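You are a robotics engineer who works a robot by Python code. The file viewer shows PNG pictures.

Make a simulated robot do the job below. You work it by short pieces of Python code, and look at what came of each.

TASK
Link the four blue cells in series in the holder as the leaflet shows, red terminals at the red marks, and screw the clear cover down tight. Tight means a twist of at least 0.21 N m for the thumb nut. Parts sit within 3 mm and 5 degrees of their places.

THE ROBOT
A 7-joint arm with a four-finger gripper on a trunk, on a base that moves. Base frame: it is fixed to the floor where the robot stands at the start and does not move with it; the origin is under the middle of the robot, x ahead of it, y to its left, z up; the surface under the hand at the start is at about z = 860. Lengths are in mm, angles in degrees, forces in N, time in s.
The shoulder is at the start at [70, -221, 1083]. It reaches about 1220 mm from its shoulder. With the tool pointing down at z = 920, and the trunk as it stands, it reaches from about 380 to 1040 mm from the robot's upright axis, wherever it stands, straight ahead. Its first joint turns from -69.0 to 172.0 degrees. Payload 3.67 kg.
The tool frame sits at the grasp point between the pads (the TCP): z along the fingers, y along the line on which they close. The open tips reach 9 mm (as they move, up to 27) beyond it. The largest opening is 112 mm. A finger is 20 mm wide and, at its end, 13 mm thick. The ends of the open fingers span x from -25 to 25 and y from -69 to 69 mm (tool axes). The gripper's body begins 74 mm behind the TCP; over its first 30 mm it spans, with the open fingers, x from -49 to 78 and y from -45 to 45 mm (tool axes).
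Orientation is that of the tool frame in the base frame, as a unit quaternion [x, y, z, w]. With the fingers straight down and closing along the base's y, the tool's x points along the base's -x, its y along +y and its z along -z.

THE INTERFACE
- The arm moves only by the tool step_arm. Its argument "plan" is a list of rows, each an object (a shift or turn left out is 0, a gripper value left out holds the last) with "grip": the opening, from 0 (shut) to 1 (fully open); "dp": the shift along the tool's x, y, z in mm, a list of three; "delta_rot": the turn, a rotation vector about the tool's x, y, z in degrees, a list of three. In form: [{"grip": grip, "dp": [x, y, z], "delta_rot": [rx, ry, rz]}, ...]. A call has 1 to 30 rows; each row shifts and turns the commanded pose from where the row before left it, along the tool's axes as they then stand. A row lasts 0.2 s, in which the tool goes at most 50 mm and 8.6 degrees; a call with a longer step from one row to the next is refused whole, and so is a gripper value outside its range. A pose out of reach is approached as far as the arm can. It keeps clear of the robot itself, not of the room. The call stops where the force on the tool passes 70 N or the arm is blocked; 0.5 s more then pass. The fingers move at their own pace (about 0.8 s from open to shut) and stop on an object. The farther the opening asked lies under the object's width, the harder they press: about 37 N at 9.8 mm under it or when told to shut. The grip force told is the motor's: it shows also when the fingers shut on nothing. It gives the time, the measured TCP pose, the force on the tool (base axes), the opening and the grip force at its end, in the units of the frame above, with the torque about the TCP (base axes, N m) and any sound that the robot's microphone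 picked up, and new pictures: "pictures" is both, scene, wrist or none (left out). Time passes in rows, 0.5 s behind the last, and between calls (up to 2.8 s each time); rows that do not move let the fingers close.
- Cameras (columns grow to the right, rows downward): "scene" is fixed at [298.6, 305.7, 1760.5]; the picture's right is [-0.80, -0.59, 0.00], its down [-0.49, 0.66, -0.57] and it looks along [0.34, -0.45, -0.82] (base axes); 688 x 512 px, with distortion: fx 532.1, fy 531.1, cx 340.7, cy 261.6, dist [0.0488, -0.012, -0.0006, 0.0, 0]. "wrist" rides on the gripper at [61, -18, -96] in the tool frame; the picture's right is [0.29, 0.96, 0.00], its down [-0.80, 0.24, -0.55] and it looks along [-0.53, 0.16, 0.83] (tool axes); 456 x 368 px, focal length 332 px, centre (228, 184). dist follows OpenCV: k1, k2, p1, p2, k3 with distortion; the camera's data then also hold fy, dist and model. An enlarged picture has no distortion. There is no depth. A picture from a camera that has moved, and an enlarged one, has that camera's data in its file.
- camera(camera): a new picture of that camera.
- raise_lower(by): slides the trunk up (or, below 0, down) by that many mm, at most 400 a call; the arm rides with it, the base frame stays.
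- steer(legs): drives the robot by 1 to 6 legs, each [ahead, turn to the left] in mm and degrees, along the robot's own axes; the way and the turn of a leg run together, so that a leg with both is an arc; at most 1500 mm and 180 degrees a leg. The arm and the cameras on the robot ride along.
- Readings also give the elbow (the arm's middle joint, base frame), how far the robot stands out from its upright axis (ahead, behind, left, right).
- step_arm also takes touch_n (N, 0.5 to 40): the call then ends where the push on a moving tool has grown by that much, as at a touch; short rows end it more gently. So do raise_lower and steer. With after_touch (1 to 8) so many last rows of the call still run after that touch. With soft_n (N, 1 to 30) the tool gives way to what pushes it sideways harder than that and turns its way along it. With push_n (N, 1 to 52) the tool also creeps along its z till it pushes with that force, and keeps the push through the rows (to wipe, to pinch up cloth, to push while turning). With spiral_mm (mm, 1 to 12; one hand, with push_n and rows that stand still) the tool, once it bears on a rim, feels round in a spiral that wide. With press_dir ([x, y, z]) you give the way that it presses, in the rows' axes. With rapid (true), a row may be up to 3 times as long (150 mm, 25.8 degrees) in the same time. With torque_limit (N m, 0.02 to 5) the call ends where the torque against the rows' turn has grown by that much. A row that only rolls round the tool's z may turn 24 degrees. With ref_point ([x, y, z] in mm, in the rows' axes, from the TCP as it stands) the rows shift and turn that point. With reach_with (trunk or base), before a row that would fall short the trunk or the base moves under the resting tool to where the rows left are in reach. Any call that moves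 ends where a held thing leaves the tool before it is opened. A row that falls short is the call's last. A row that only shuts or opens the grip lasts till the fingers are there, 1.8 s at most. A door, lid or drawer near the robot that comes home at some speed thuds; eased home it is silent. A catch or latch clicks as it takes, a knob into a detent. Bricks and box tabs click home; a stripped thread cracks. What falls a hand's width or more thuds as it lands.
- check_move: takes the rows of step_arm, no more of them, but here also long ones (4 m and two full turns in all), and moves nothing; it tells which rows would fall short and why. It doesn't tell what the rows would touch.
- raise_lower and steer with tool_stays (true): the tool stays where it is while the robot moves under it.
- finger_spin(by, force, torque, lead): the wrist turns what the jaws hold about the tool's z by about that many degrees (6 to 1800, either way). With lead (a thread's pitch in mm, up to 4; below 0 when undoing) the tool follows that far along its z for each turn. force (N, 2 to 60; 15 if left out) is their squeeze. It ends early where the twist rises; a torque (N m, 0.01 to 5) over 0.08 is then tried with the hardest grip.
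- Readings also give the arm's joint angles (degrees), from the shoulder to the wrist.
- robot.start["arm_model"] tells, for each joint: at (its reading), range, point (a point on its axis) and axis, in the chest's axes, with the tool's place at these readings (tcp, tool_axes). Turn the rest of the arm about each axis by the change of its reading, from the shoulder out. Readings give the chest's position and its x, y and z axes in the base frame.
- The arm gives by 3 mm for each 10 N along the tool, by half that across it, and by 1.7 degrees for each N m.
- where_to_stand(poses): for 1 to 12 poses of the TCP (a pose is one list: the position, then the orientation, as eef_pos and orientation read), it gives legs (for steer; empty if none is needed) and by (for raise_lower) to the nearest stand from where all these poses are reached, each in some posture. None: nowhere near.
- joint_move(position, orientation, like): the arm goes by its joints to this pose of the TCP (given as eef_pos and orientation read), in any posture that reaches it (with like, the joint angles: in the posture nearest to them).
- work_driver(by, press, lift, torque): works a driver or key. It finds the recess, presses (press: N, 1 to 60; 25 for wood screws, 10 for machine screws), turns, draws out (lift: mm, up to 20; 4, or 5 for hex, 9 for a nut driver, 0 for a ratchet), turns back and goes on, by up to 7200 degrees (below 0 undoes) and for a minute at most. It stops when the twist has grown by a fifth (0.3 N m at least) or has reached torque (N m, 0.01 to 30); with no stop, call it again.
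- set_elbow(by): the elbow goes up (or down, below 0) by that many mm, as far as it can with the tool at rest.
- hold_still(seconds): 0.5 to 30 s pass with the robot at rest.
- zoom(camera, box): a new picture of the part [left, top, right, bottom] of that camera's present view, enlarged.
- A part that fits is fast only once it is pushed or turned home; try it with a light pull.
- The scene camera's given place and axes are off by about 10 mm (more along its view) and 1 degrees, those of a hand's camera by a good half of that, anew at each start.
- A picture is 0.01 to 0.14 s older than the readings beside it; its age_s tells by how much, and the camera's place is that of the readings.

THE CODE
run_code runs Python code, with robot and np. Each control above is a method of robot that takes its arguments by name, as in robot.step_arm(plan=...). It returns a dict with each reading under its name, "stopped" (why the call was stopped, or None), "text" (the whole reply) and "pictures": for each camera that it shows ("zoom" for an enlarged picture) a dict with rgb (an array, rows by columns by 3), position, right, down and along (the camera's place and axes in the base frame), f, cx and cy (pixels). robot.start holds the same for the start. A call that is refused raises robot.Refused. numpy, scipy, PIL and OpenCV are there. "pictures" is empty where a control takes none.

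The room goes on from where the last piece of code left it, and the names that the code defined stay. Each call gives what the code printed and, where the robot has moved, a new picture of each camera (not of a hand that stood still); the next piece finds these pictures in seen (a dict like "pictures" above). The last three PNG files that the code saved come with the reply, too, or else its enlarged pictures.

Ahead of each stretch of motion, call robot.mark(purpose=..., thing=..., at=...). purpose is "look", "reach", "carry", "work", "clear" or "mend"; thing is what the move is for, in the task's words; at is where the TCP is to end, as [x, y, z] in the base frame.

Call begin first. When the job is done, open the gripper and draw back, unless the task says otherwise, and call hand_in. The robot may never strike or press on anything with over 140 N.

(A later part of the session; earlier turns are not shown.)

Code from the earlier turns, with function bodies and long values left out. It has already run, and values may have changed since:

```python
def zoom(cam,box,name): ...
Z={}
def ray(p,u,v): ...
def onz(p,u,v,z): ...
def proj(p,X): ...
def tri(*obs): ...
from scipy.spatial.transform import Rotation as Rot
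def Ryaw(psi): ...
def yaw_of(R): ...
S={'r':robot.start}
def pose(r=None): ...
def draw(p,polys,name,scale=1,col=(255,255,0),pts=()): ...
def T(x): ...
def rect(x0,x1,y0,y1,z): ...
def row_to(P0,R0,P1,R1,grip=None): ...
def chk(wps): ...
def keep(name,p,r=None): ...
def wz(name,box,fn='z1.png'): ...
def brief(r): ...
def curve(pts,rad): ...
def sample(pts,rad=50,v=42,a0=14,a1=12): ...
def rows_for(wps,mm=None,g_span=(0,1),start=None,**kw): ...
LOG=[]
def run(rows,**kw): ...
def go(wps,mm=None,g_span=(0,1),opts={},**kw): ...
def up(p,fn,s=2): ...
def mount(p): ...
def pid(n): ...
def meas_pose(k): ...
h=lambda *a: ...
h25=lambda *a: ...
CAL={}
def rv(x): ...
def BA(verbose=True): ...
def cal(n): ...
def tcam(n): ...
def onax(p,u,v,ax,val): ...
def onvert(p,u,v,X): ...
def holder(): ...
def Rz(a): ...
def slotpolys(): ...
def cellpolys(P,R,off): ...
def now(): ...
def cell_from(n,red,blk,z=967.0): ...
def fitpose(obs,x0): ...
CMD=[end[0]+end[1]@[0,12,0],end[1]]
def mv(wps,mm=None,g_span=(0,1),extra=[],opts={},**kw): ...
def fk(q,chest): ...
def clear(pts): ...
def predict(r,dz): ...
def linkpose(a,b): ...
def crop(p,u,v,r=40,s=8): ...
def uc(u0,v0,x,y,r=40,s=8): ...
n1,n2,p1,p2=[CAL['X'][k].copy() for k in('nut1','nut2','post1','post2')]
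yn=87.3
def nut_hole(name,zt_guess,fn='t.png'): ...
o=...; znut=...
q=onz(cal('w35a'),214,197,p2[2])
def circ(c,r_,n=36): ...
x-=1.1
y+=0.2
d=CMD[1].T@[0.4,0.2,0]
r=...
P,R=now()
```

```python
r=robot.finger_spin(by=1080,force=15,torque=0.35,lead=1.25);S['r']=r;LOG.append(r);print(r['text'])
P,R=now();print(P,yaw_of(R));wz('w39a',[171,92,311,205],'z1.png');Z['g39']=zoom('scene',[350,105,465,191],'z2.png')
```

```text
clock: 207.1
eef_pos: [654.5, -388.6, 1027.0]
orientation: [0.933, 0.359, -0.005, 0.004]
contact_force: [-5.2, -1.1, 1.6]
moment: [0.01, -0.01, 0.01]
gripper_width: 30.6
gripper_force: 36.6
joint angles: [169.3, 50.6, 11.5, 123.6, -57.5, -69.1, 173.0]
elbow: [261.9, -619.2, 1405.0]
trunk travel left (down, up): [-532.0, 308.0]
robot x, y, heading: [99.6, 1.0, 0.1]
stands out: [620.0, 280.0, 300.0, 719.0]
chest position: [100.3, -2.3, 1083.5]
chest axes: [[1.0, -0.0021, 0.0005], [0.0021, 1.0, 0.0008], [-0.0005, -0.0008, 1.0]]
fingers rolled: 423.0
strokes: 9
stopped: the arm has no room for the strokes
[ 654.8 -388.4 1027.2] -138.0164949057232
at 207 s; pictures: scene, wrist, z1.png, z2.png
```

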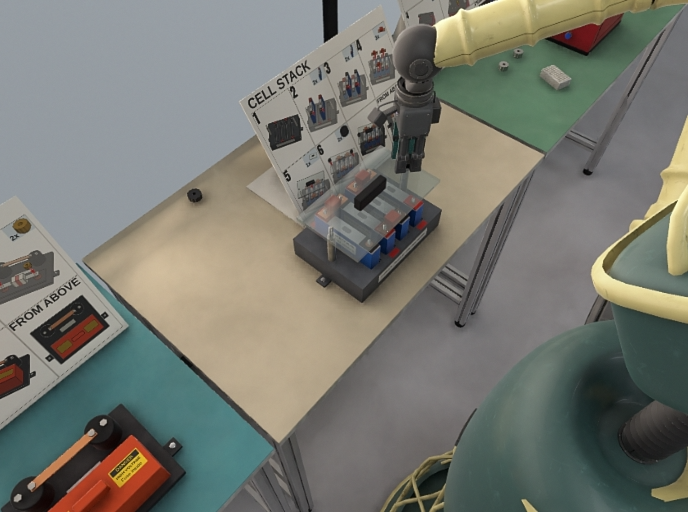

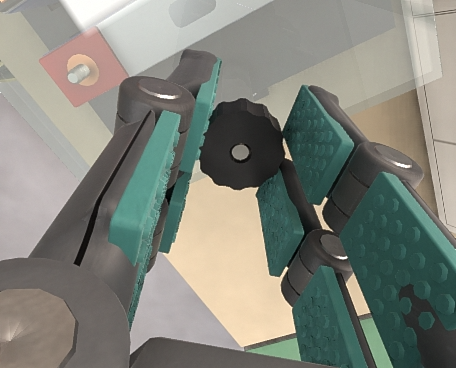

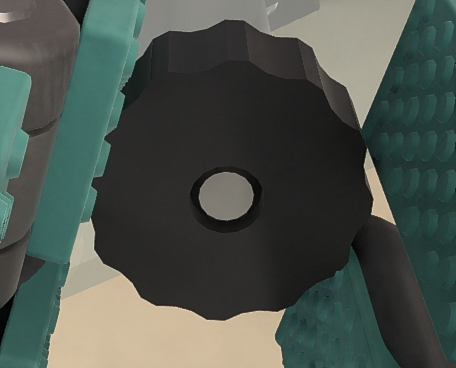

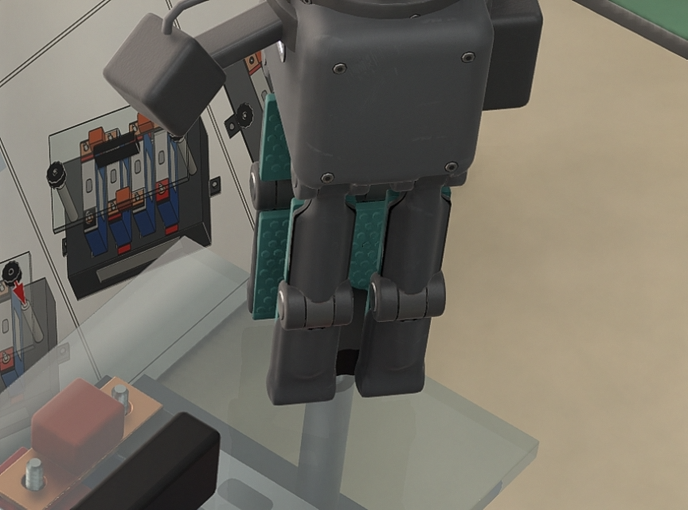

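```python
def roll(total,v=23.):
    s=np.sign(total);T_=abs(total)
    for n in range(1,60):
        st=np.array([min(v,9*(i+1),8*(n-i-0.2)) for i in range(n)])
        if st.sum()>=T_: break
    return [{'delta_rot':[0,0,float(s*a)]} for a in st*T_/st.sum()]
rows=[{'grip':43/112}]+roll(-315)
print(robot.check_move(plan=rows)['text'])
r=run(rows);print(r['text'])
P,R=now();print(P);o,rr=nut_hole('w40a',P[2]-1013.3,'z1.png');Z['g40']=zoom('scene',[350,105,465,191],'z2.png')
```

```text
every row is in reach
17 rows: t 212.0 pos [ 654.3 -388.4 1027.1] yaw 177.02 tilt [-0.34, 0.24] F [0.6, -0.1, 0.1] M [0.01, -0.02, 0.02] w 42.8 gf 0.1 stop None
clock: 212.0
eef_pos: [654.3, -388.4, 1027.1]
orientation: [1.0, -0.026, -0.002, 0.003]
contact_force: [0.6, -0.1, 0.1]
moment: [0.01, -0.02, 0.02]
gripper_width: 42.8
gripper_force: 0.1
joint angles: [147.6, 71.0, 45.2, 123.7, -70.6, -90.8, -131.3]
elbow: [294.6, -703.7, 1232.7]
joints allow a turn about the tool's z of: [310.0, -40.0]
trunk travel left (down, up): [-532.0, 308.0]
robot x, y, heading: [99.6, 1.0, 0.1]
stands out: [643.0, 280.0, 300.0, 798.0]
chest position: [100.8, -1.0, 1084.3]
chest axes: [[1.0, -0.0021, 0.0], [0.0021, 1.0, 0.0005], [0.0, -0.0005, 1.0]]
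[ 654.6 -388.6 1027. ]
bore [-0.71, 1.17, 13.7] r 4.19
at 212 s; pictures: scene, wrist, z1.png, z2.png
```

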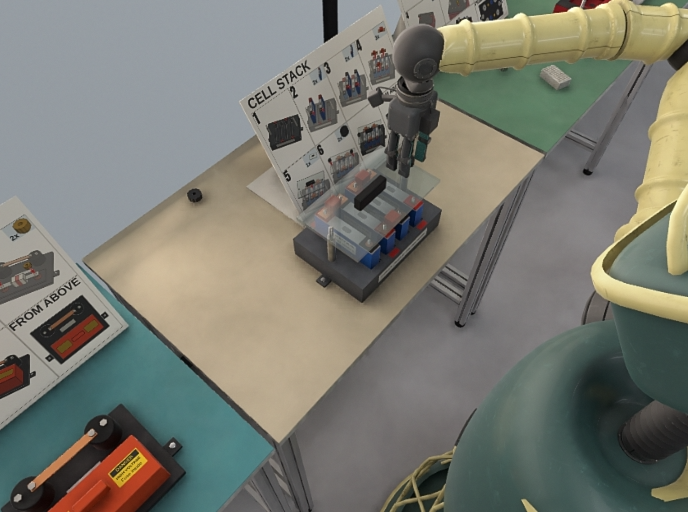

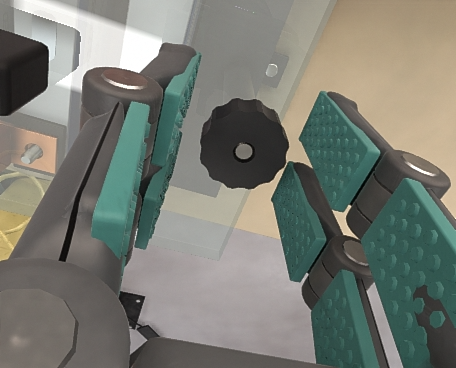

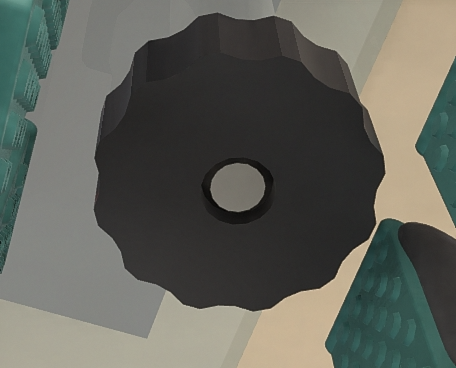

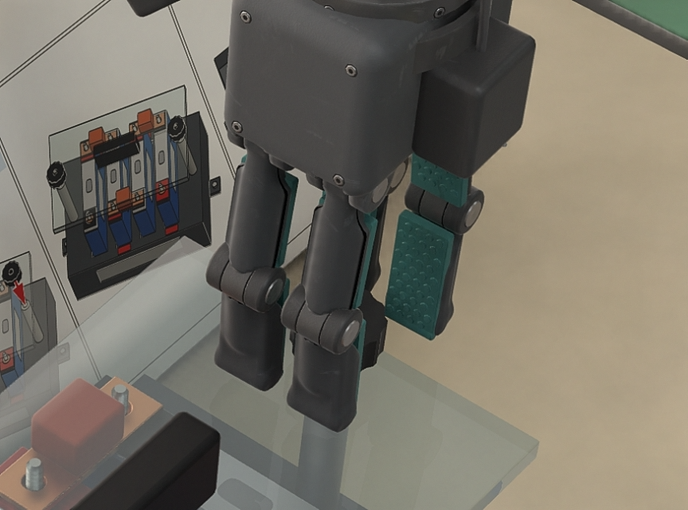

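```python
def roll(total,v=23.):
    s=np.sign(total);T_=abs(total)
    for n in range(1,60):
        st=np.array([min(v,8.4*(i+1),8*(n-i-0.2)) for i in range(n)])
        if st.sum()>=T_: break
    return [{'delta_rot':[0,0,float(s*a)]} for a in st*T_/st.sum()]
def stroke(total=270,v=23.,lim=0.2,grip=0.0):
    if grip is not None: run([{'grip':grip}])
    rows=roll(total,v);dz=1.25*total/360
    rows[0]['dp']=[0,0,dz/2];rows[-1]['dp']=[0,0,dz/2]
    return run(rows,torque_limit=lim)
def back(total=270,dp=None):
    rows=roll(-total)
    if dp is not None: rows[0]['dp']=[float(a) for a in dp]
    return run([{'grip':41/112}]+rows)
run([{'dp':[-0.7,1.0,0],'delta_rot':[float(a) for a in R.T@[0.2,-0.15,0]],'grip':37/112}])
TURN=603
for i in range(3):
    r=stroke()
    if r['stopped']: break
    TURN+=270
    if i<2: back()
print(TURN)
P,R=now();print(P);wz('w41a',[171,92,311,205],'z1.png');Z['g41']=zoom('scene',[350,105,465,191],'z2.png')
```

```text
1 rows: t 212.5 pos [ 652.1 -389.2 1027.3] yaw 176.45 tilt [-0.34, 0.13] F [0.5, -0.2, 0.0] M [0.01, -0.01, 0.0] w 36.8 gf 0.0 stop None
1 rows: t 213.1 pos [ 652.2 -389.5 1027. ] yaw 176.45 tilt [-0.23, 0.12] F [0.2, 1.4, 0.3] M [0.0, 0.01, -0.06] w 29.5 gf 37.0 stop None
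   mean force [0.02, 0.87, 0.3]
14 rows: t 216.4 pos [ 652.9 -390.4 1025.3] yaw -93.24 tilt [-0.16, 0.0] F [-2.9, 0.5, 0.3] M [-0.05, -0.1, 0.03] w 29.5 gf 37.0 stop None
15 rows: t 220.0 pos [ 652.7 -388.8 1024.9] yaw 176.68 tilt [-0.24, -0.22] F [-0.6, -0.6, -0.3] M [-0.01, -0.03, -0.01] w 41.1 gf 0.0 stop None
1 rows: t 220.6 pos [ 652.4 -388.5 1024.6] yaw 176.56 tilt [-0.24, -0.34] F [0.9, 1.0, 0.2] M [0.02, 0.0, -0.02] w 29.4 gf 36.6 stop None
   mean force [0.24, 0.18, -0.14]
14 rows: t 223.8 pos [ 653.1 -390.  1024.1] yaw -93.56 tilt [-0.08, -0.08] F [-4.1, -0.5, -0.2] M [0.19, -0.23, 0.06] w 29.4 gf 37.1 stop None
15 rows: t 228.0 pos [ 653.2 -388.9 1025.8] yaw 176.91 tilt [-0.34, 0.01] F [0.0, 0.0, -0.6] M [-0.02, 0.01, 0.02] w 41.0 gf 0.1 stop None
1 rows: t 228.6 pos [ 653.  -389.  1026.1] yaw 176.68 tilt [-0.34, 0.01] F [1.0, -1.6, 0.3] M [0.04, 0.01, -0.01] w 29.7 gf 36.6 stop None
   mean force [0.54, -0.48, 0.22]
14 rows: t 231.8 pos [ 653.  -389.3 1023.1] yaw -93.56 tilt [0.07, -0.25] F [-1.8, 3.1, -0.1] M [0.3, -0.07, 0.04] w 29.7 gf 36.5 stop None
1413
[ 653.2 -388.7 1023.7]
at 232 s; pictures: scene, wrist, z1.png, z2.png
```

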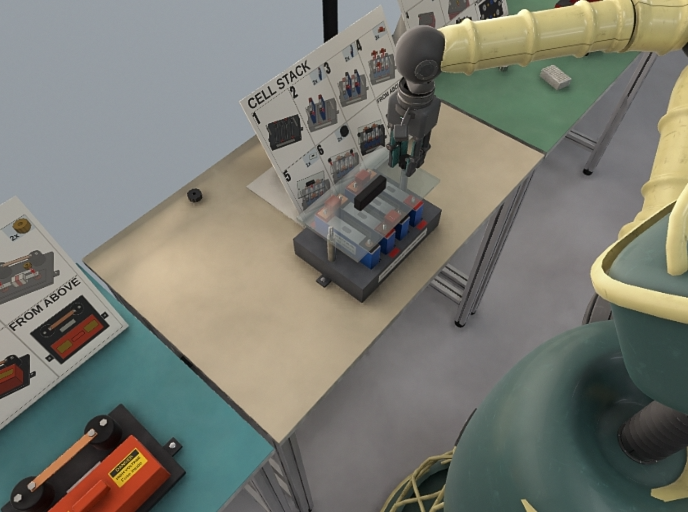

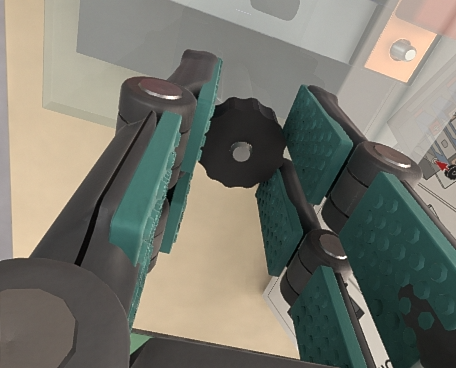

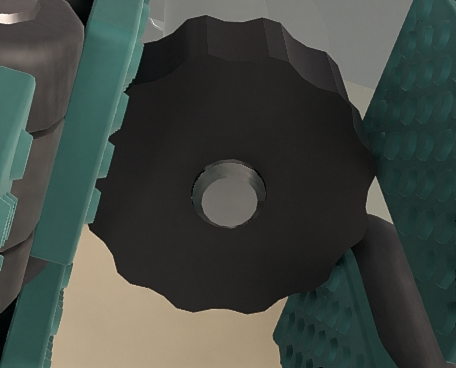

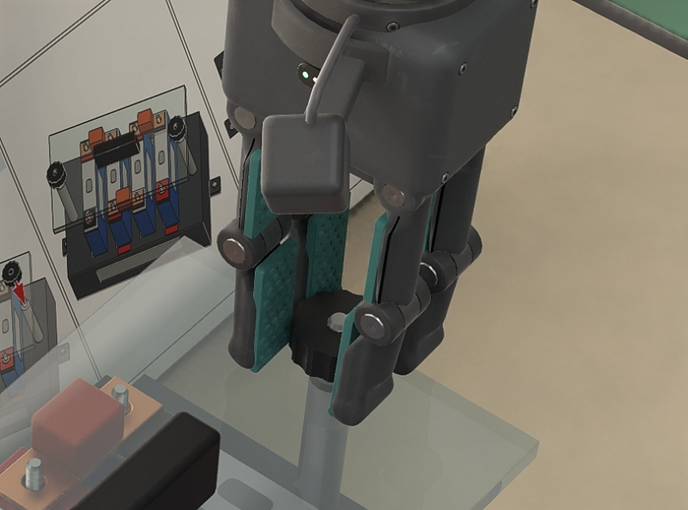

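```python
def light(total,v,lim=0.13):
    global TURN
    y0=yaw_of(pose()[1]);r=stroke(total,v,lim,26.5/112);a=(y0-yaw_of(pose()[1])+5)%360-5;TURN+=a;print('turned',round(a),'total',round(TURN));return r
back();r=light(270,14)
if not r['stopped']:
    back();r=light(270,10)
P,R=now();print(P);wz('w42a',[171,92,311,205],'z1.png');Z['g42']=zoom('scene',[350,105,465,191],'z2.png')
```

```text
15 rows: t 235.5 pos [ 653.6 -389.7 1023.1] yaw 176.56 tilt [-0.34, 0.01] F [-0.6, 0.1, 1.2] M [0.03, 0.0, -0.01] w 41.5 gf 0.2 stop None
1 rows: t 236.0 pos [ 652.6 -389.9 1023.1] yaw 176.68 tilt [-0.23, 0.01] F [-0.4, 1.0, 0.0] M [-0.03, 0.0, 0.01] w 29.6 gf 9.7 stop None
   mean force [0.16, 0.85, 0.48]
21 rows: t 237.4 pos [ 652.9 -390.2 1022.7] yaw 135.59 tilt [0.04, 0.11] F [0.1, 1.3, -0.3] M [0.06, 0.01, -0.01] w 29.2 gf 9.4 stop stopped in row 5: the torque grew by the amount asked; the commanded pose is now the measured one
turned 41 total 1454
[ 653.6 -389.6 1023. ]
at 237 s; pictures: scene, wrist, z1.png, z2.png
```

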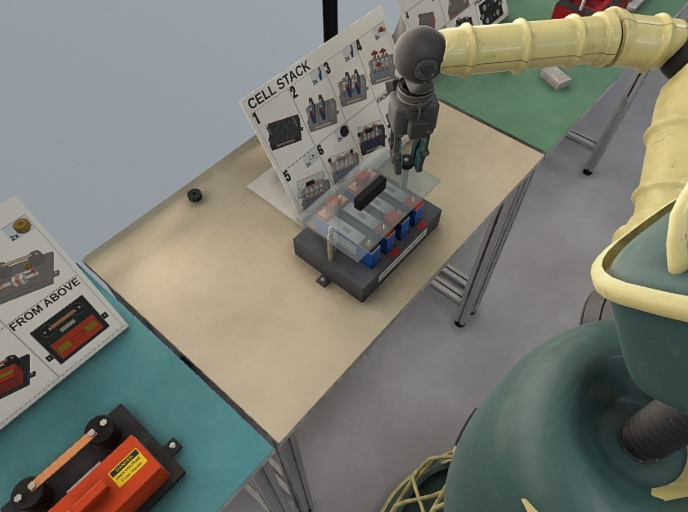

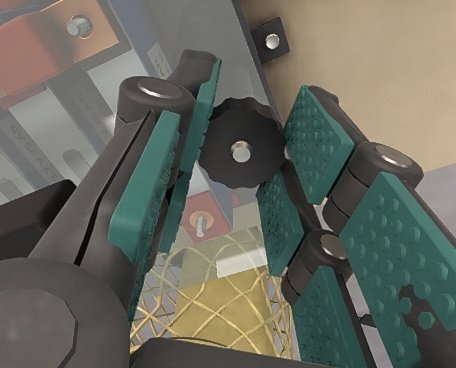

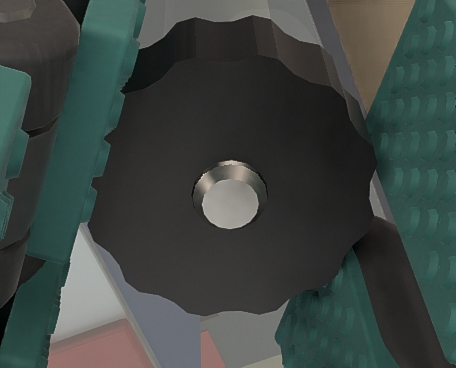

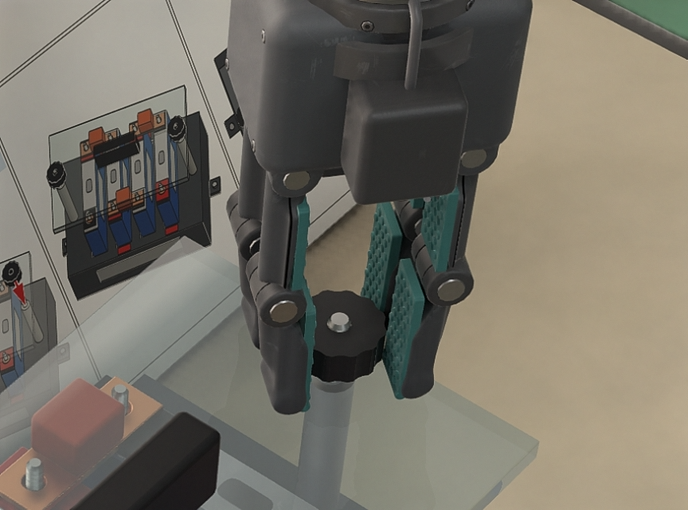

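```python
r=run([{'grip':0}]);y0=yaw_of(pose()[1])
r=run([{'delta_rot':[0,0,1.5]}]*30,torque_limit=0.33);print(r['text']);print('turned',y0-yaw_of(pose()[1]))
P,R=now();print(P);wz('w43a',[171,92,311,205],'z1.png')
```

```text
1 rows: t 238.0 pos [ 653.  -390.2 1022.7] yaw 135.84 tilt [0.09, 0.21] F [1.3, -0.4, 0.1] M [0.07, -0.05, 0.05] w 29.2 gf 33.9 stop None
   mean force [0.83, 1.13, 0.39]
30 rows: t 243.0 pos [ 652.8 -390.3 1022.6] yaw 120.51 tilt [0.16, 0.04] F [-0.3, -1.4, -0.2] M [-0.39, 0.2, 0.01] w 29.2 gf 33.2 stop stopped in row 11: the torque grew by the amount asked; the commanded pose is now the measured one
clock: 243.0
eef_pos: [652.8, -390.3, 1022.6]
orientation: [0.868, -0.496, -0.001, -0.001]
contact_force: [-0.3, -1.4, -0.2]
moment: [-0.39, 0.2, 0.01]
gripper_width: 29.2
gripper_force: 33.2
joint angles: [143.1, 72.9, 50.4, 123.9, -71.8, -92.2, -74.4]
elbow: [294.7, -715.2, 1213.8]
joints allow a turn about the tool's z of: [250.0, -100.0]
trunk travel left (down, up): [-533.0, 307.0]
robot x, y, heading: [99.6, 1.0, 0.1]
stands out: [625.0, 280.0, 300.0, 803.0]
chest position: [100.8, -1.3, 1083.7]
chest axes: [[1.0, -0.002, -0.0004], [0.002, 1.0, 0.0008], [0.0004, -0.0008, 1.0]]
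stopped in row 11: the torque grew by the amount asked; the commanded pose is now the measured one
turned 15.333661568262684
[ 653.2 -389.8 1023.1]
at 243 s; pictures: scene, wrist, z1.png
```

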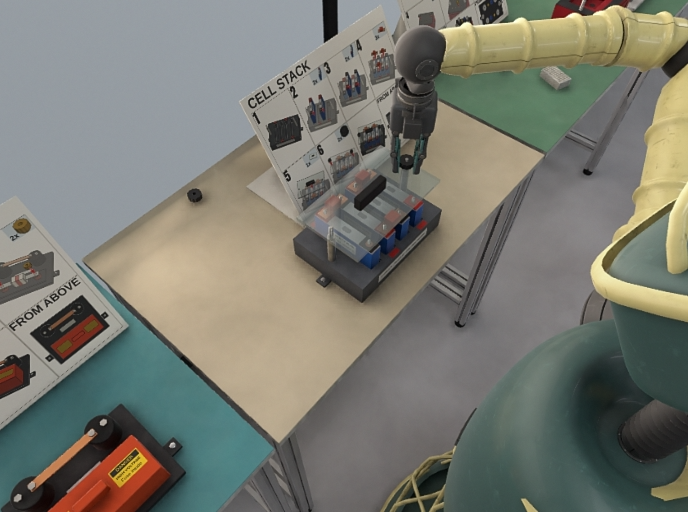

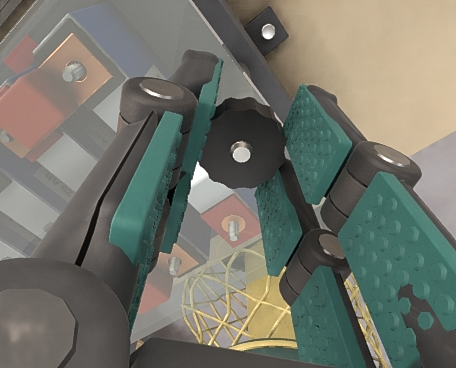

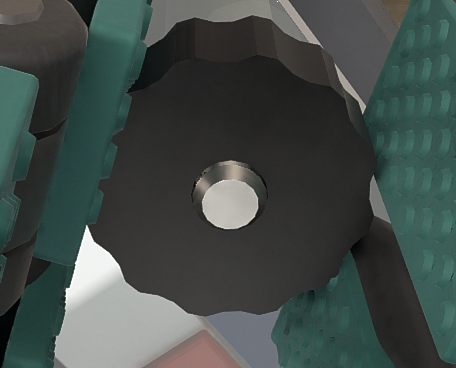

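```python
robot.mark(purpose='clear',thing='thumb nut',at=[float(a) for a in P])
run([{'grip':44/112}])
P2_,R2_=now();CMD[:]=[(P+P2_)/2+[0,-0.5,0],Rot.from_matrix([R,R2_]).mean().as_matrix()];y0=yaw_of(CMD[1])
yn=88.0
robot.mark(purpose='reach',thing='thumb nut',at=[float(n1[0]),float(n1[1]),890])
r=mv([(CMD[0][0],CMD[0][1],1125,y0),(770,-115,1135,100),(1000,-105,1135,yn),(n1[0],n1[1],1095,yn),(n1[0],n1[1],1055,yn)],mm=50,g_span=(0.3,0.5),rad=[50,90,50,20],v=40,a0=10,a1=7)
predict(r,-0.01);predict(r,-165)
keep('w44',robot.camera(camera='wrist')['pictures']['wrist']);wz('w44a',[185,15,285,95],'z1.png');print(proj(cal('w44a'),n1))
Z['g44']=zoom('scene',[350,125,465,211],'z2.png')
```

```text
1 rows: t 243.6 pos [ 652.2 -390.1 1023.3] yaw 120.51 tilt [0.16, 0.04] F [0.4, -0.2, 0.0] M [-0.03, 0.0, -0.04] w 43.9 gf 0.0 stop None
   mean force [1.11, 0.09, -0.86]
22 rows: t 248.4 pos [1043.6 -141.7 1055.3] yaw 88.22 tilt [-0.16, 0.33] F [-0.1, 0.5, -0.7] M [-0.02, -0.01, 0.02] w 50.0 gf 0.1 stop None
  meas [1044.  -141.9 1055.5] cmd [1044.6 -144.1 1055. ] joints [118.6, 19.2, 55.3, 61.1, -54.9, -84.2, -56.7] elbow [619.2, -363.1, 1305.5]
pred tcp [1044.1 -140.1 1054.5] elbow [ 620.4 -364.6 1305.9] axis to leaflet 167.30915287166974
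pred tcp [1043.5 -140.1  889.6] elbow [ 644.4 -375.2 1238.5] axis to leaflet 33.62511711691494
[221.2 155.3]
at 248 s; pictures: scene, wrist, z1.png, z2.png
```

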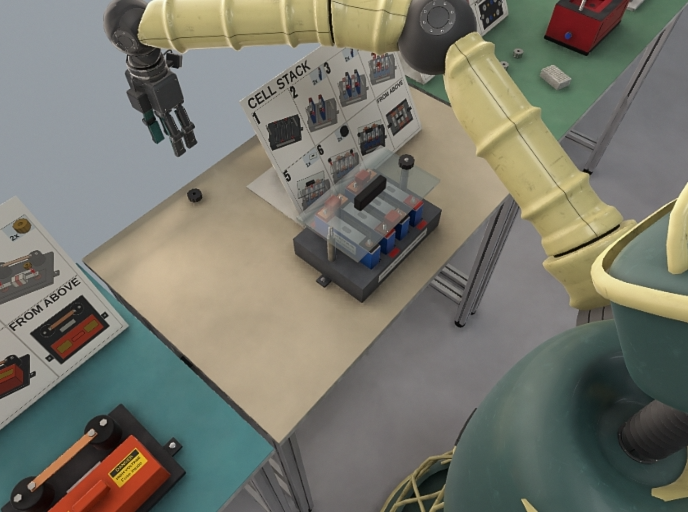

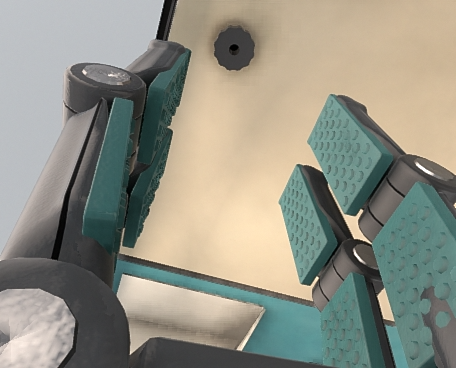

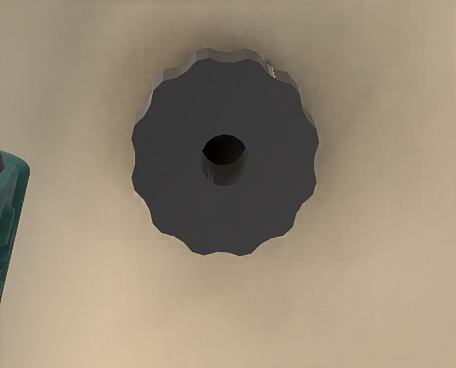

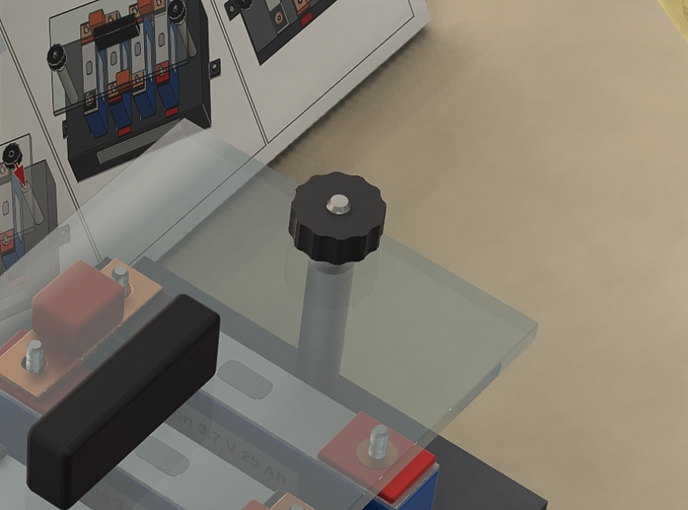

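```python
def sim(r,dz,sw=0):
    q=np.array(r['joint angles'],float);ch=np.array(r['chest position'])
    for k in range(int(sw)):
        pts,axs,tcp=fk(q,ch);J=np.vstack([np.cross(axs,tcp-pts).T,axs.T]);n=np.linalg.svd(J)[2][-1];q-=n/n[2]
    e0=fk(q,ch)[0][3]
    for k in range(30):
        pts,axs,tcp=fk(q,ch);J=np.vstack([np.cross(axs,tcp-pts).T,axs.T]);q+=np.degrees(np.linalg.pinv(J)@[0,0,dz/30,0,0,0])
    pts,_,tcp=fk(q,ch);print(sw,'elbow now',e0,'at grasp',pts[3],'q',q.round(0),'clear',round(clear(pts)))
for sw in (0,15,30,40,50,55,65): sim(r,-165,sw)
keep('w999',seen['wrist']);Z['arm']=zoom('scene',[95,0,400,160],'t.png')
pts,_,_=fk(np.array(r['joint angles']),np.array(r['chest position']));a=(pts[4]-pts[5]);a/=np.linalg.norm(a);b=np.cross(a,[0,0,1]);b/=np.linalg.norm(b);c_=np.cross(a,b)
draw(cal('arm'),[[pts[5]+a*t+42*(b*np.cos(u)+c_*np.sin(u)) for u in np.linspace(0,6.28,40)] for t in (80,130,180)],'z1.png',2)
```

```text
0 elbow now [ 620.4 -364.6 1305.9] at grasp [ 644.4 -375.2 1238.5] q [111.  20.  52.  66. -59. -73. -54.] clear 34
15 elbow now [ 607.  -327.1 1349.3] at grasp [ 638.5 -332.6 1285.6] q [117.  15.  38.  66. -44. -66. -59.] clear 54
30 elbow now [ 594.5 -275.8 1382.9] at grasp [ 631.7 -276.6 1321.1] q [121.   8.  23.  66. -28. -60. -67.] clear 73
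40 elbow now [ 587.3 -235.2 1397.1] at grasp [ 627.  -233.8 1335.8] q [123.   2.  14.  66. -16. -58. -74.] clear 84
50 elbow now [ 581.7 -191.7 1403.3] at grasp [ 622.3 -188.8 1342.3] q [124.  -3.   5.  66.  -3. -57. -81.] clear 95
55 elbow now [ 579.6 -169.5 1403.1] at grasp [ 620.  -166.  1342.3] q [124.  -6.   0.  66.   4. -57. -85.] clear 99
65 elbow now [ 576.8 -126.  1396.4] at grasp [ 615.8 -121.2 1335.9] q [124. -12.  -9.  66.  16. -58. -92.] clear 108
at 248 s; pictures: t.png, z1.png
```

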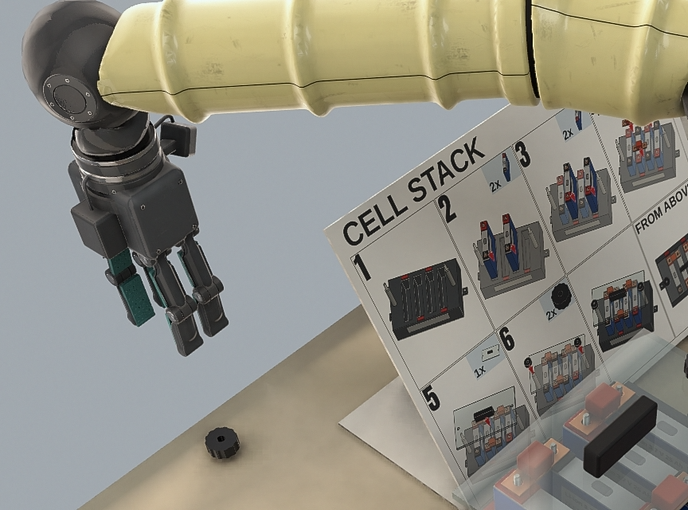

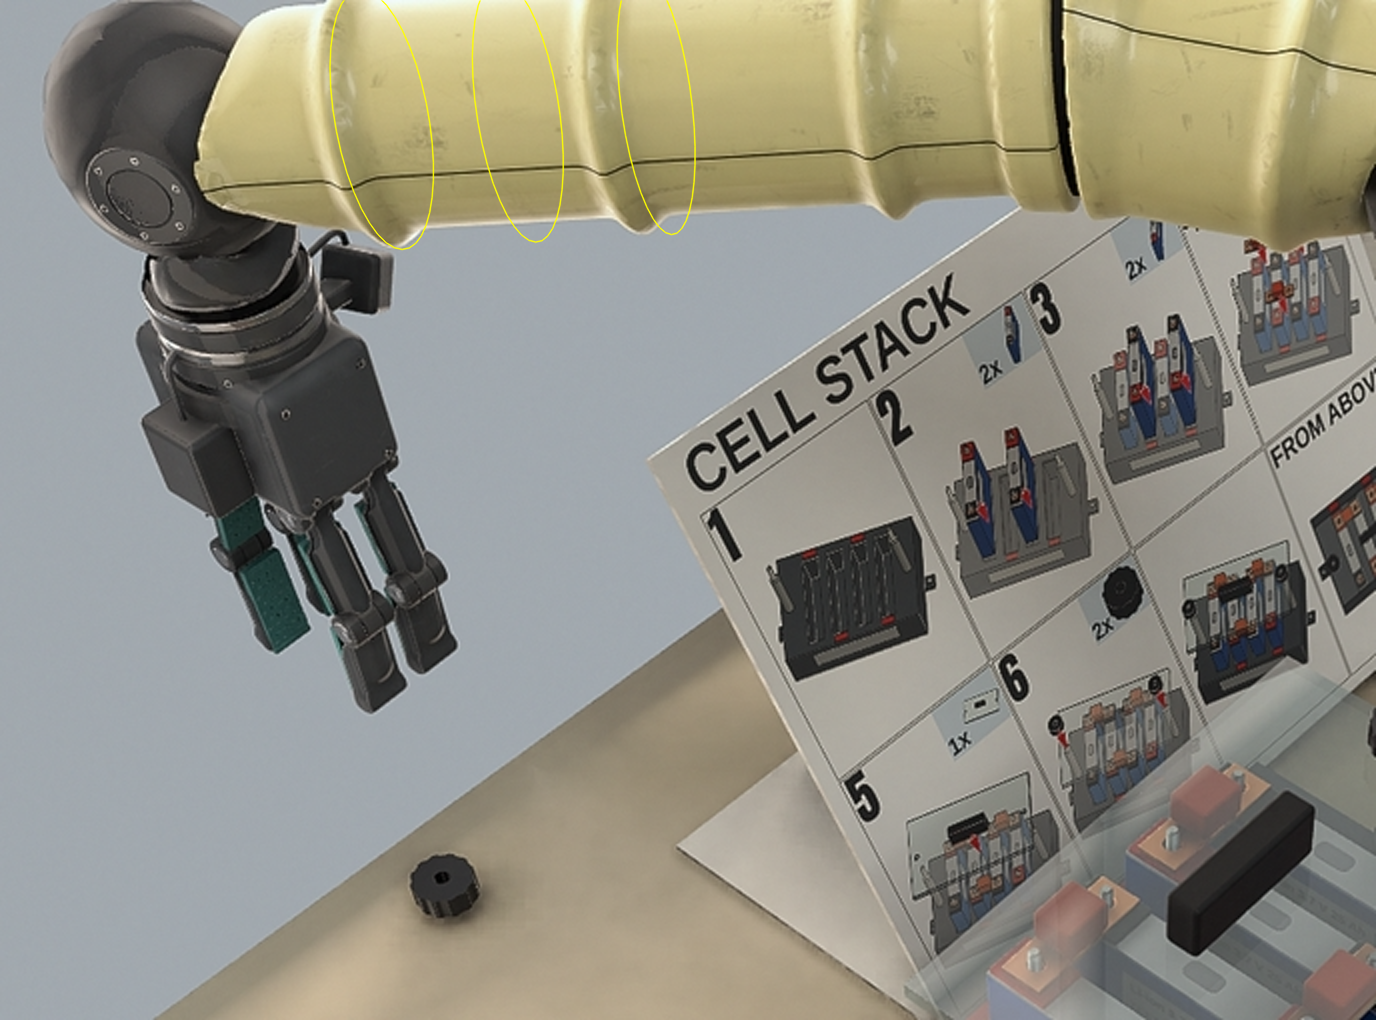

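```python
c=onz(cal('w44a'),224,160,876.5);print(c)
r=robot.set_elbow(by=96);S['r']=r;LOG.append(r);brief(r);print(r['joint angles'],r['elbow']);predict(r,-165)
assert r['elbow'][1]>-260
x,y=c[0]+0.3,c[1]-1.3
r=mv([(x,y,965,yn)],v=22,a0=10,a1=7);predict(r,-75)
P,R=now();o,rr=nut_hole('w45a',P[2]-876.5,'z1.png')
```

```text
[1044.  -143.6  876.5]
t 250.1 pos [1043.2 -142.3 1056.2] yaw 88.22 tilt [-0.16, 0.33] F [-0.7, 0.4, 0.3] M [-0.04, -0.02, 0.01] w 50.0 gf 0.1 stop None
[130.8, 2.1, 14.7, 61.1, -13.3, -71.4, -75.8] [587.2, -231.7, 1397.0]
pred tcp [1044.  -138.2  892.4] elbow [ 627.4 -228.3 1337.3] axis to leaflet 88.02907936159698
7 rows: t 252.0 pos [1044.2 -143.2  965.8] yaw 88.22 tilt [-0.24, 0.25] F [-0.4, -0.1, 0.2] M [0.01, 0.0, 0.0] w 50.0 gf 0.0 stop None
  meas [1044.3 -142.9  966. ] cmd [1044.3 -144.9  965. ] joints [126.8, 2.2, 14.1, 64.9, -14.4, -63.8, -75.0] elbow [607.9, -231.3, 1367.8]
pred tcp [1043.7 -140.9  890. ] elbow [ 627.6 -230.6 1335.3] axis to leaflet 85.03446823168561
bore [0.16, -0.65, 89.55] r 4.22
at 252 s; pictures: scene, wrist, z1.png
```

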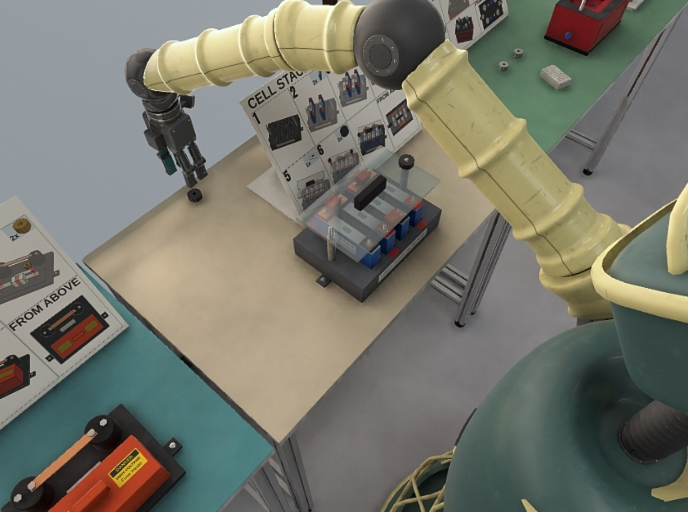

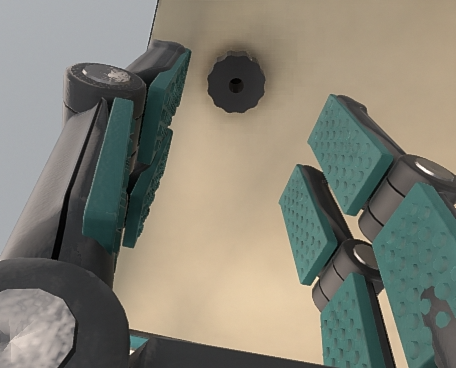

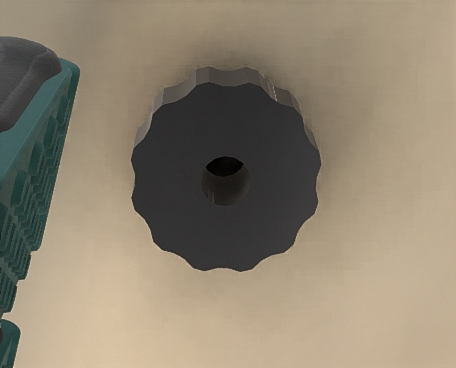

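```python
CMD[1]=rv([-0.15,0.2,0.15])@CMD[1]
x+=0.3;y-=0.3
r=mv([(x,y,914,yn)],mm=46,v=18,a0=10,a1=7);predict(r,-25)
assert r['elbow'][1]>-270
P,R=now();o,rr=nut_hole('w46a',P[2]-876.5,'z1.png')
if np.linalg.norm(P-CMD[0])<4 and 3.4<rr<4.8 and np.linalg.norm(o[:2])<3:
    d=R@[o[0],o[1],0];x+=0.8*d[0];y+=0.8*d[1]
    r=mv([(x,y,908,yn),(x,y,890,yn)],v=6,rad=2,opts={'touch_n':4})
    if not r['stopped'] and np.linalg.norm(now()[0]-CMD[0])<4: 
        r=run([{'grip':0}]);P,R=now();znut=P[2]-876.5;o,rr=nut_hole('w47a',znut,'z2.png')
```

```text
5 rows: t 253.3 pos [1044.4 -144.7  913.4] yaw 88.22 tilt [-0.01, -0.32] F [-0.4, -0.2, -0.1] M [0.0, -0.03, -0.01] w 46.7 gf 0.0 stop None
  meas [1044.9 -143.9  913.5] cmd [1044.6 -145.2  914. ] joints [124.1, 2.3, 13.8, 66.2, -14.8, -59.4, -74.8] elbow [619.8, -239.2, 1347.6]
pred tcp [1044.5 -141.8  888.8] elbow [ 627.5 -233.  1335.2] axis to leaflet 82.53620460344426
bore [-0.03, -0.07, 37.03] r 4.18
5 rows: t 254.6 pos [1045.  -143.5  889.4] yaw 88.22 tilt [-0.01, -0.32] F [0.4, -0.5, 0.1] M [-0.01, -0.01, 0.03] w 46.7 gf 0.0 stop None
  meas [1045.2 -143.   889.5] cmd [1044.7 -145.1  890. ] joints [122.6, 2.2, 13.7, 66.4, -15.0, -57.8, -74.6] elbow [630.0, -234.2, 1335.0]
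1 rows: t 255.8 pos [1044.5 -143.5  889.6] yaw 88.22 tilt [-0.01, -0.32] F [0.3, -0.5, 0.1] M [-0.02, -0.03, -0.01] w 29.4 gf 36.7 stop None
   mean force [-0.22, -0.01, 1.08]
bore [0.49, -0.01, 13.2] r 4.2
at 256 s; pictures: scene, wrist, z1.png, z2.png
```

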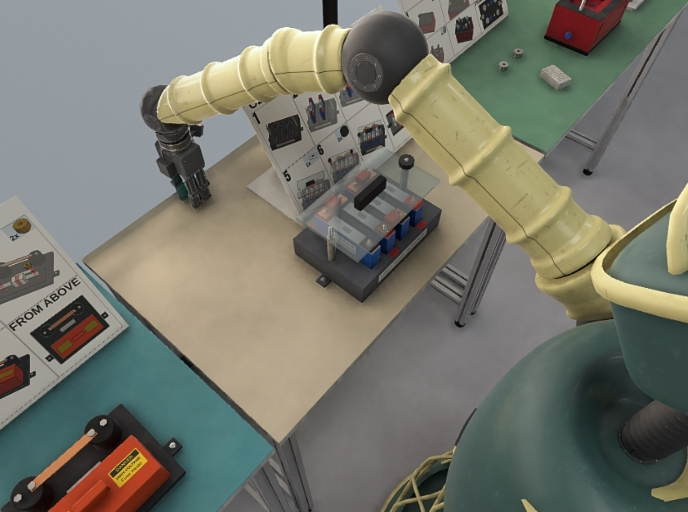

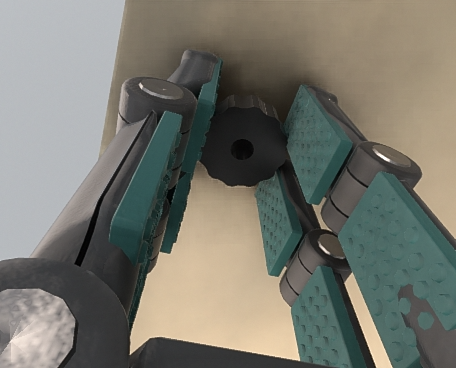

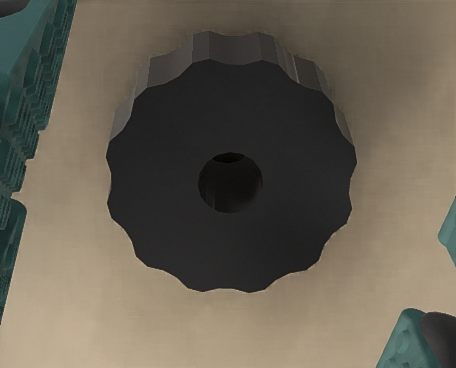

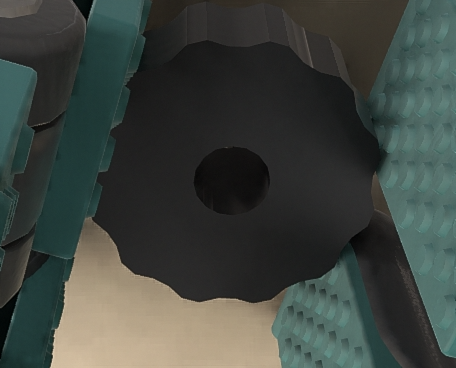

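```python
robot.mark(purpose='carry',thing='thumb nut',at=[float(p1[0]),float(p1[1]),1028])
CMD[1]=rv([0.05,-0.15,0.15])@CMD[1]
yq=170.0;off=o.copy();t_=p1-Ryaw(yq)@[off[0],off[1],0];x,y=t_[0],t_[1]-1.2
r=mv([(CMD[0][0],CMD[0][1],1000,yn),(1025,-110,1140,yn),(830,-110,1140,115),(x,y,1125,yq),(x,y,1107,yq)],rad=[40,55,60,14],v=38,a0=11,a1=7)
keep('w48',robot.camera(camera='wrist')['pictures']['wrist']);wz('w48a',[175,25,305,130],'z1.png');print(proj(cal('w48a'),p1));print(r['text'])
```

```text
23 rows: t 261.0 pos [ 670.5 -162.3 1106.3] yaw 169.67 tilt [0.02, 0.23] F [-0.1, 0.6, -0.2] M [-0.03, 0.0, 0.0] w 29.4 gf 36.9 stop None
  meas [ 671.3 -162.5 1106.5] cmd [ 672.3 -163.6 1107. ] joints [163.1, 27.4, 29.2, 120.5, -36.4, -62.5, -126.6] elbow [337.3, -446.3, 1526.7]
[218.2 194.9]
clock: 261.0
eef_pos: [670.5, -162.3, 1106.3]
orientation: [0.996, -0.09, -0.002, 0.0]
contact_force: [-0.1, 0.6, -0.2]
moment: [-0.03, 0.0, 0.0]
gripper_width: 29.4
gripper_force: 36.9
joint angles: [163.1, 27.4, 29.2, 120.5, -36.4, -62.5, -126.6]
elbow: [337.3, -446.3, 1526.7]
joints allow a turn about the tool's z of: [310.0, -60.0]
trunk travel left (down, up): [-533.0, 307.0]
robot x, y, heading: [99.6, 1.0, 0.1]
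stands out: [661.0, 280.0, 300.0, 537.0]
chest position: [100.6, -0.3, 1085.0]
chest axes: [[1.0, -0.0021, -0.0001], [0.0021, 1.0, 0.0002], [0.0001, -0.0002, 1.0]]
at 261 s; pictures: scene, wrist, z1.png
```

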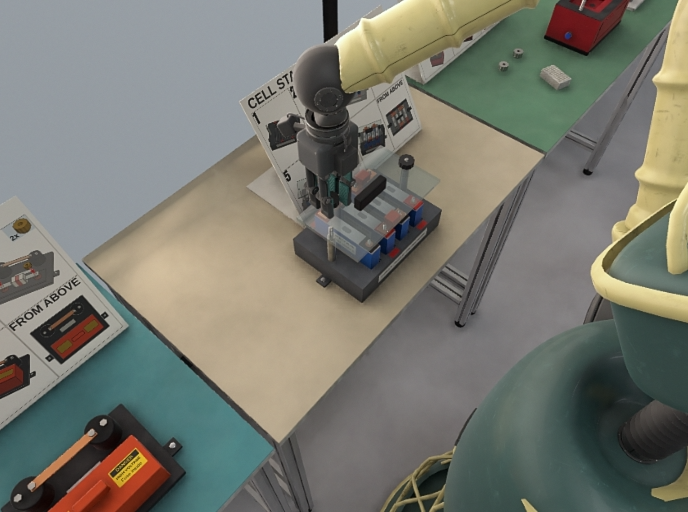

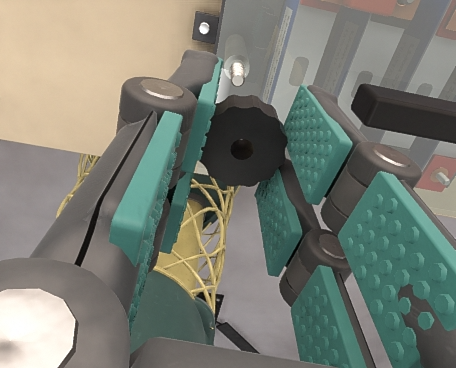

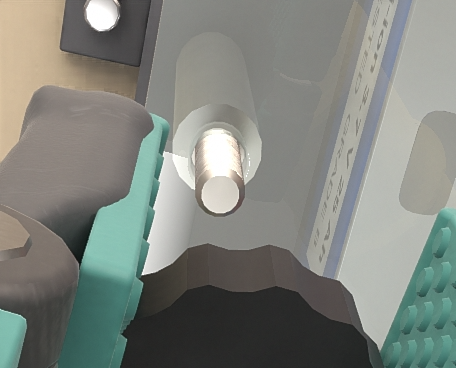

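```python
P,R=meas_pose('w48');q=onz(cal('w48a'),220,195,1012.0);d=q-(P+R@[off[0],off[1],29.3]);print(q,d)
x+=0.5*d[0];y+=0.5*d[1]
r=mv([(x,y,1045,yq)],v=18,a0=10,a1=6)
keep('w49',robot.camera(camera='wrist')['pictures']['wrist']);wz('w49a',[175,25,305,130],'t.png')
Z['g49']=zoom('scene',[275,170,390,256],'t.png')
P,R=meas_pose('w49');print('post-nut by readings',q-(P+R@[off[0],off[1],29.3]))
draw(cal('g49'),[circ([p1[0],p1[1],P[2]-znut],16.2),circ([p1[0],p1[1],P[2]-znut],4.2)],'z1.png',2,pts=[T(v) for v in CAL['T'].values()])
draw(cal('w49a'),[circ([q[0],q[1],912.9],8),circ([q[0],q[1],985.6],8)],'z2.png',2)
```

```text
[ 672.6 -162.8 1012. ] [  0.9  -0.2 -65.2]
6 rows: t 262.5 pos [ 671.5 -161.6 1044.3] yaw 169.56 tilt [0.22, -0.13] F [0.9, 0.4, 0.7] M [0.0, 0.0, 0.0] w 29.4 gf 36.9 stop None
  meas [ 671.5 -160.8 1044.4] cmd [ 672.7 -163.6 1045. ] joints [159.4, 26.2, 27.1, 123.9, -40.1, -54.9, -124.2] elbow [364.2, -437.2, 1514.8]
post-nut by readings [ 0.6 -2.  -3.1]
at 263 s; pictures: scene, wrist, t.png, z1.png, z2.png
```

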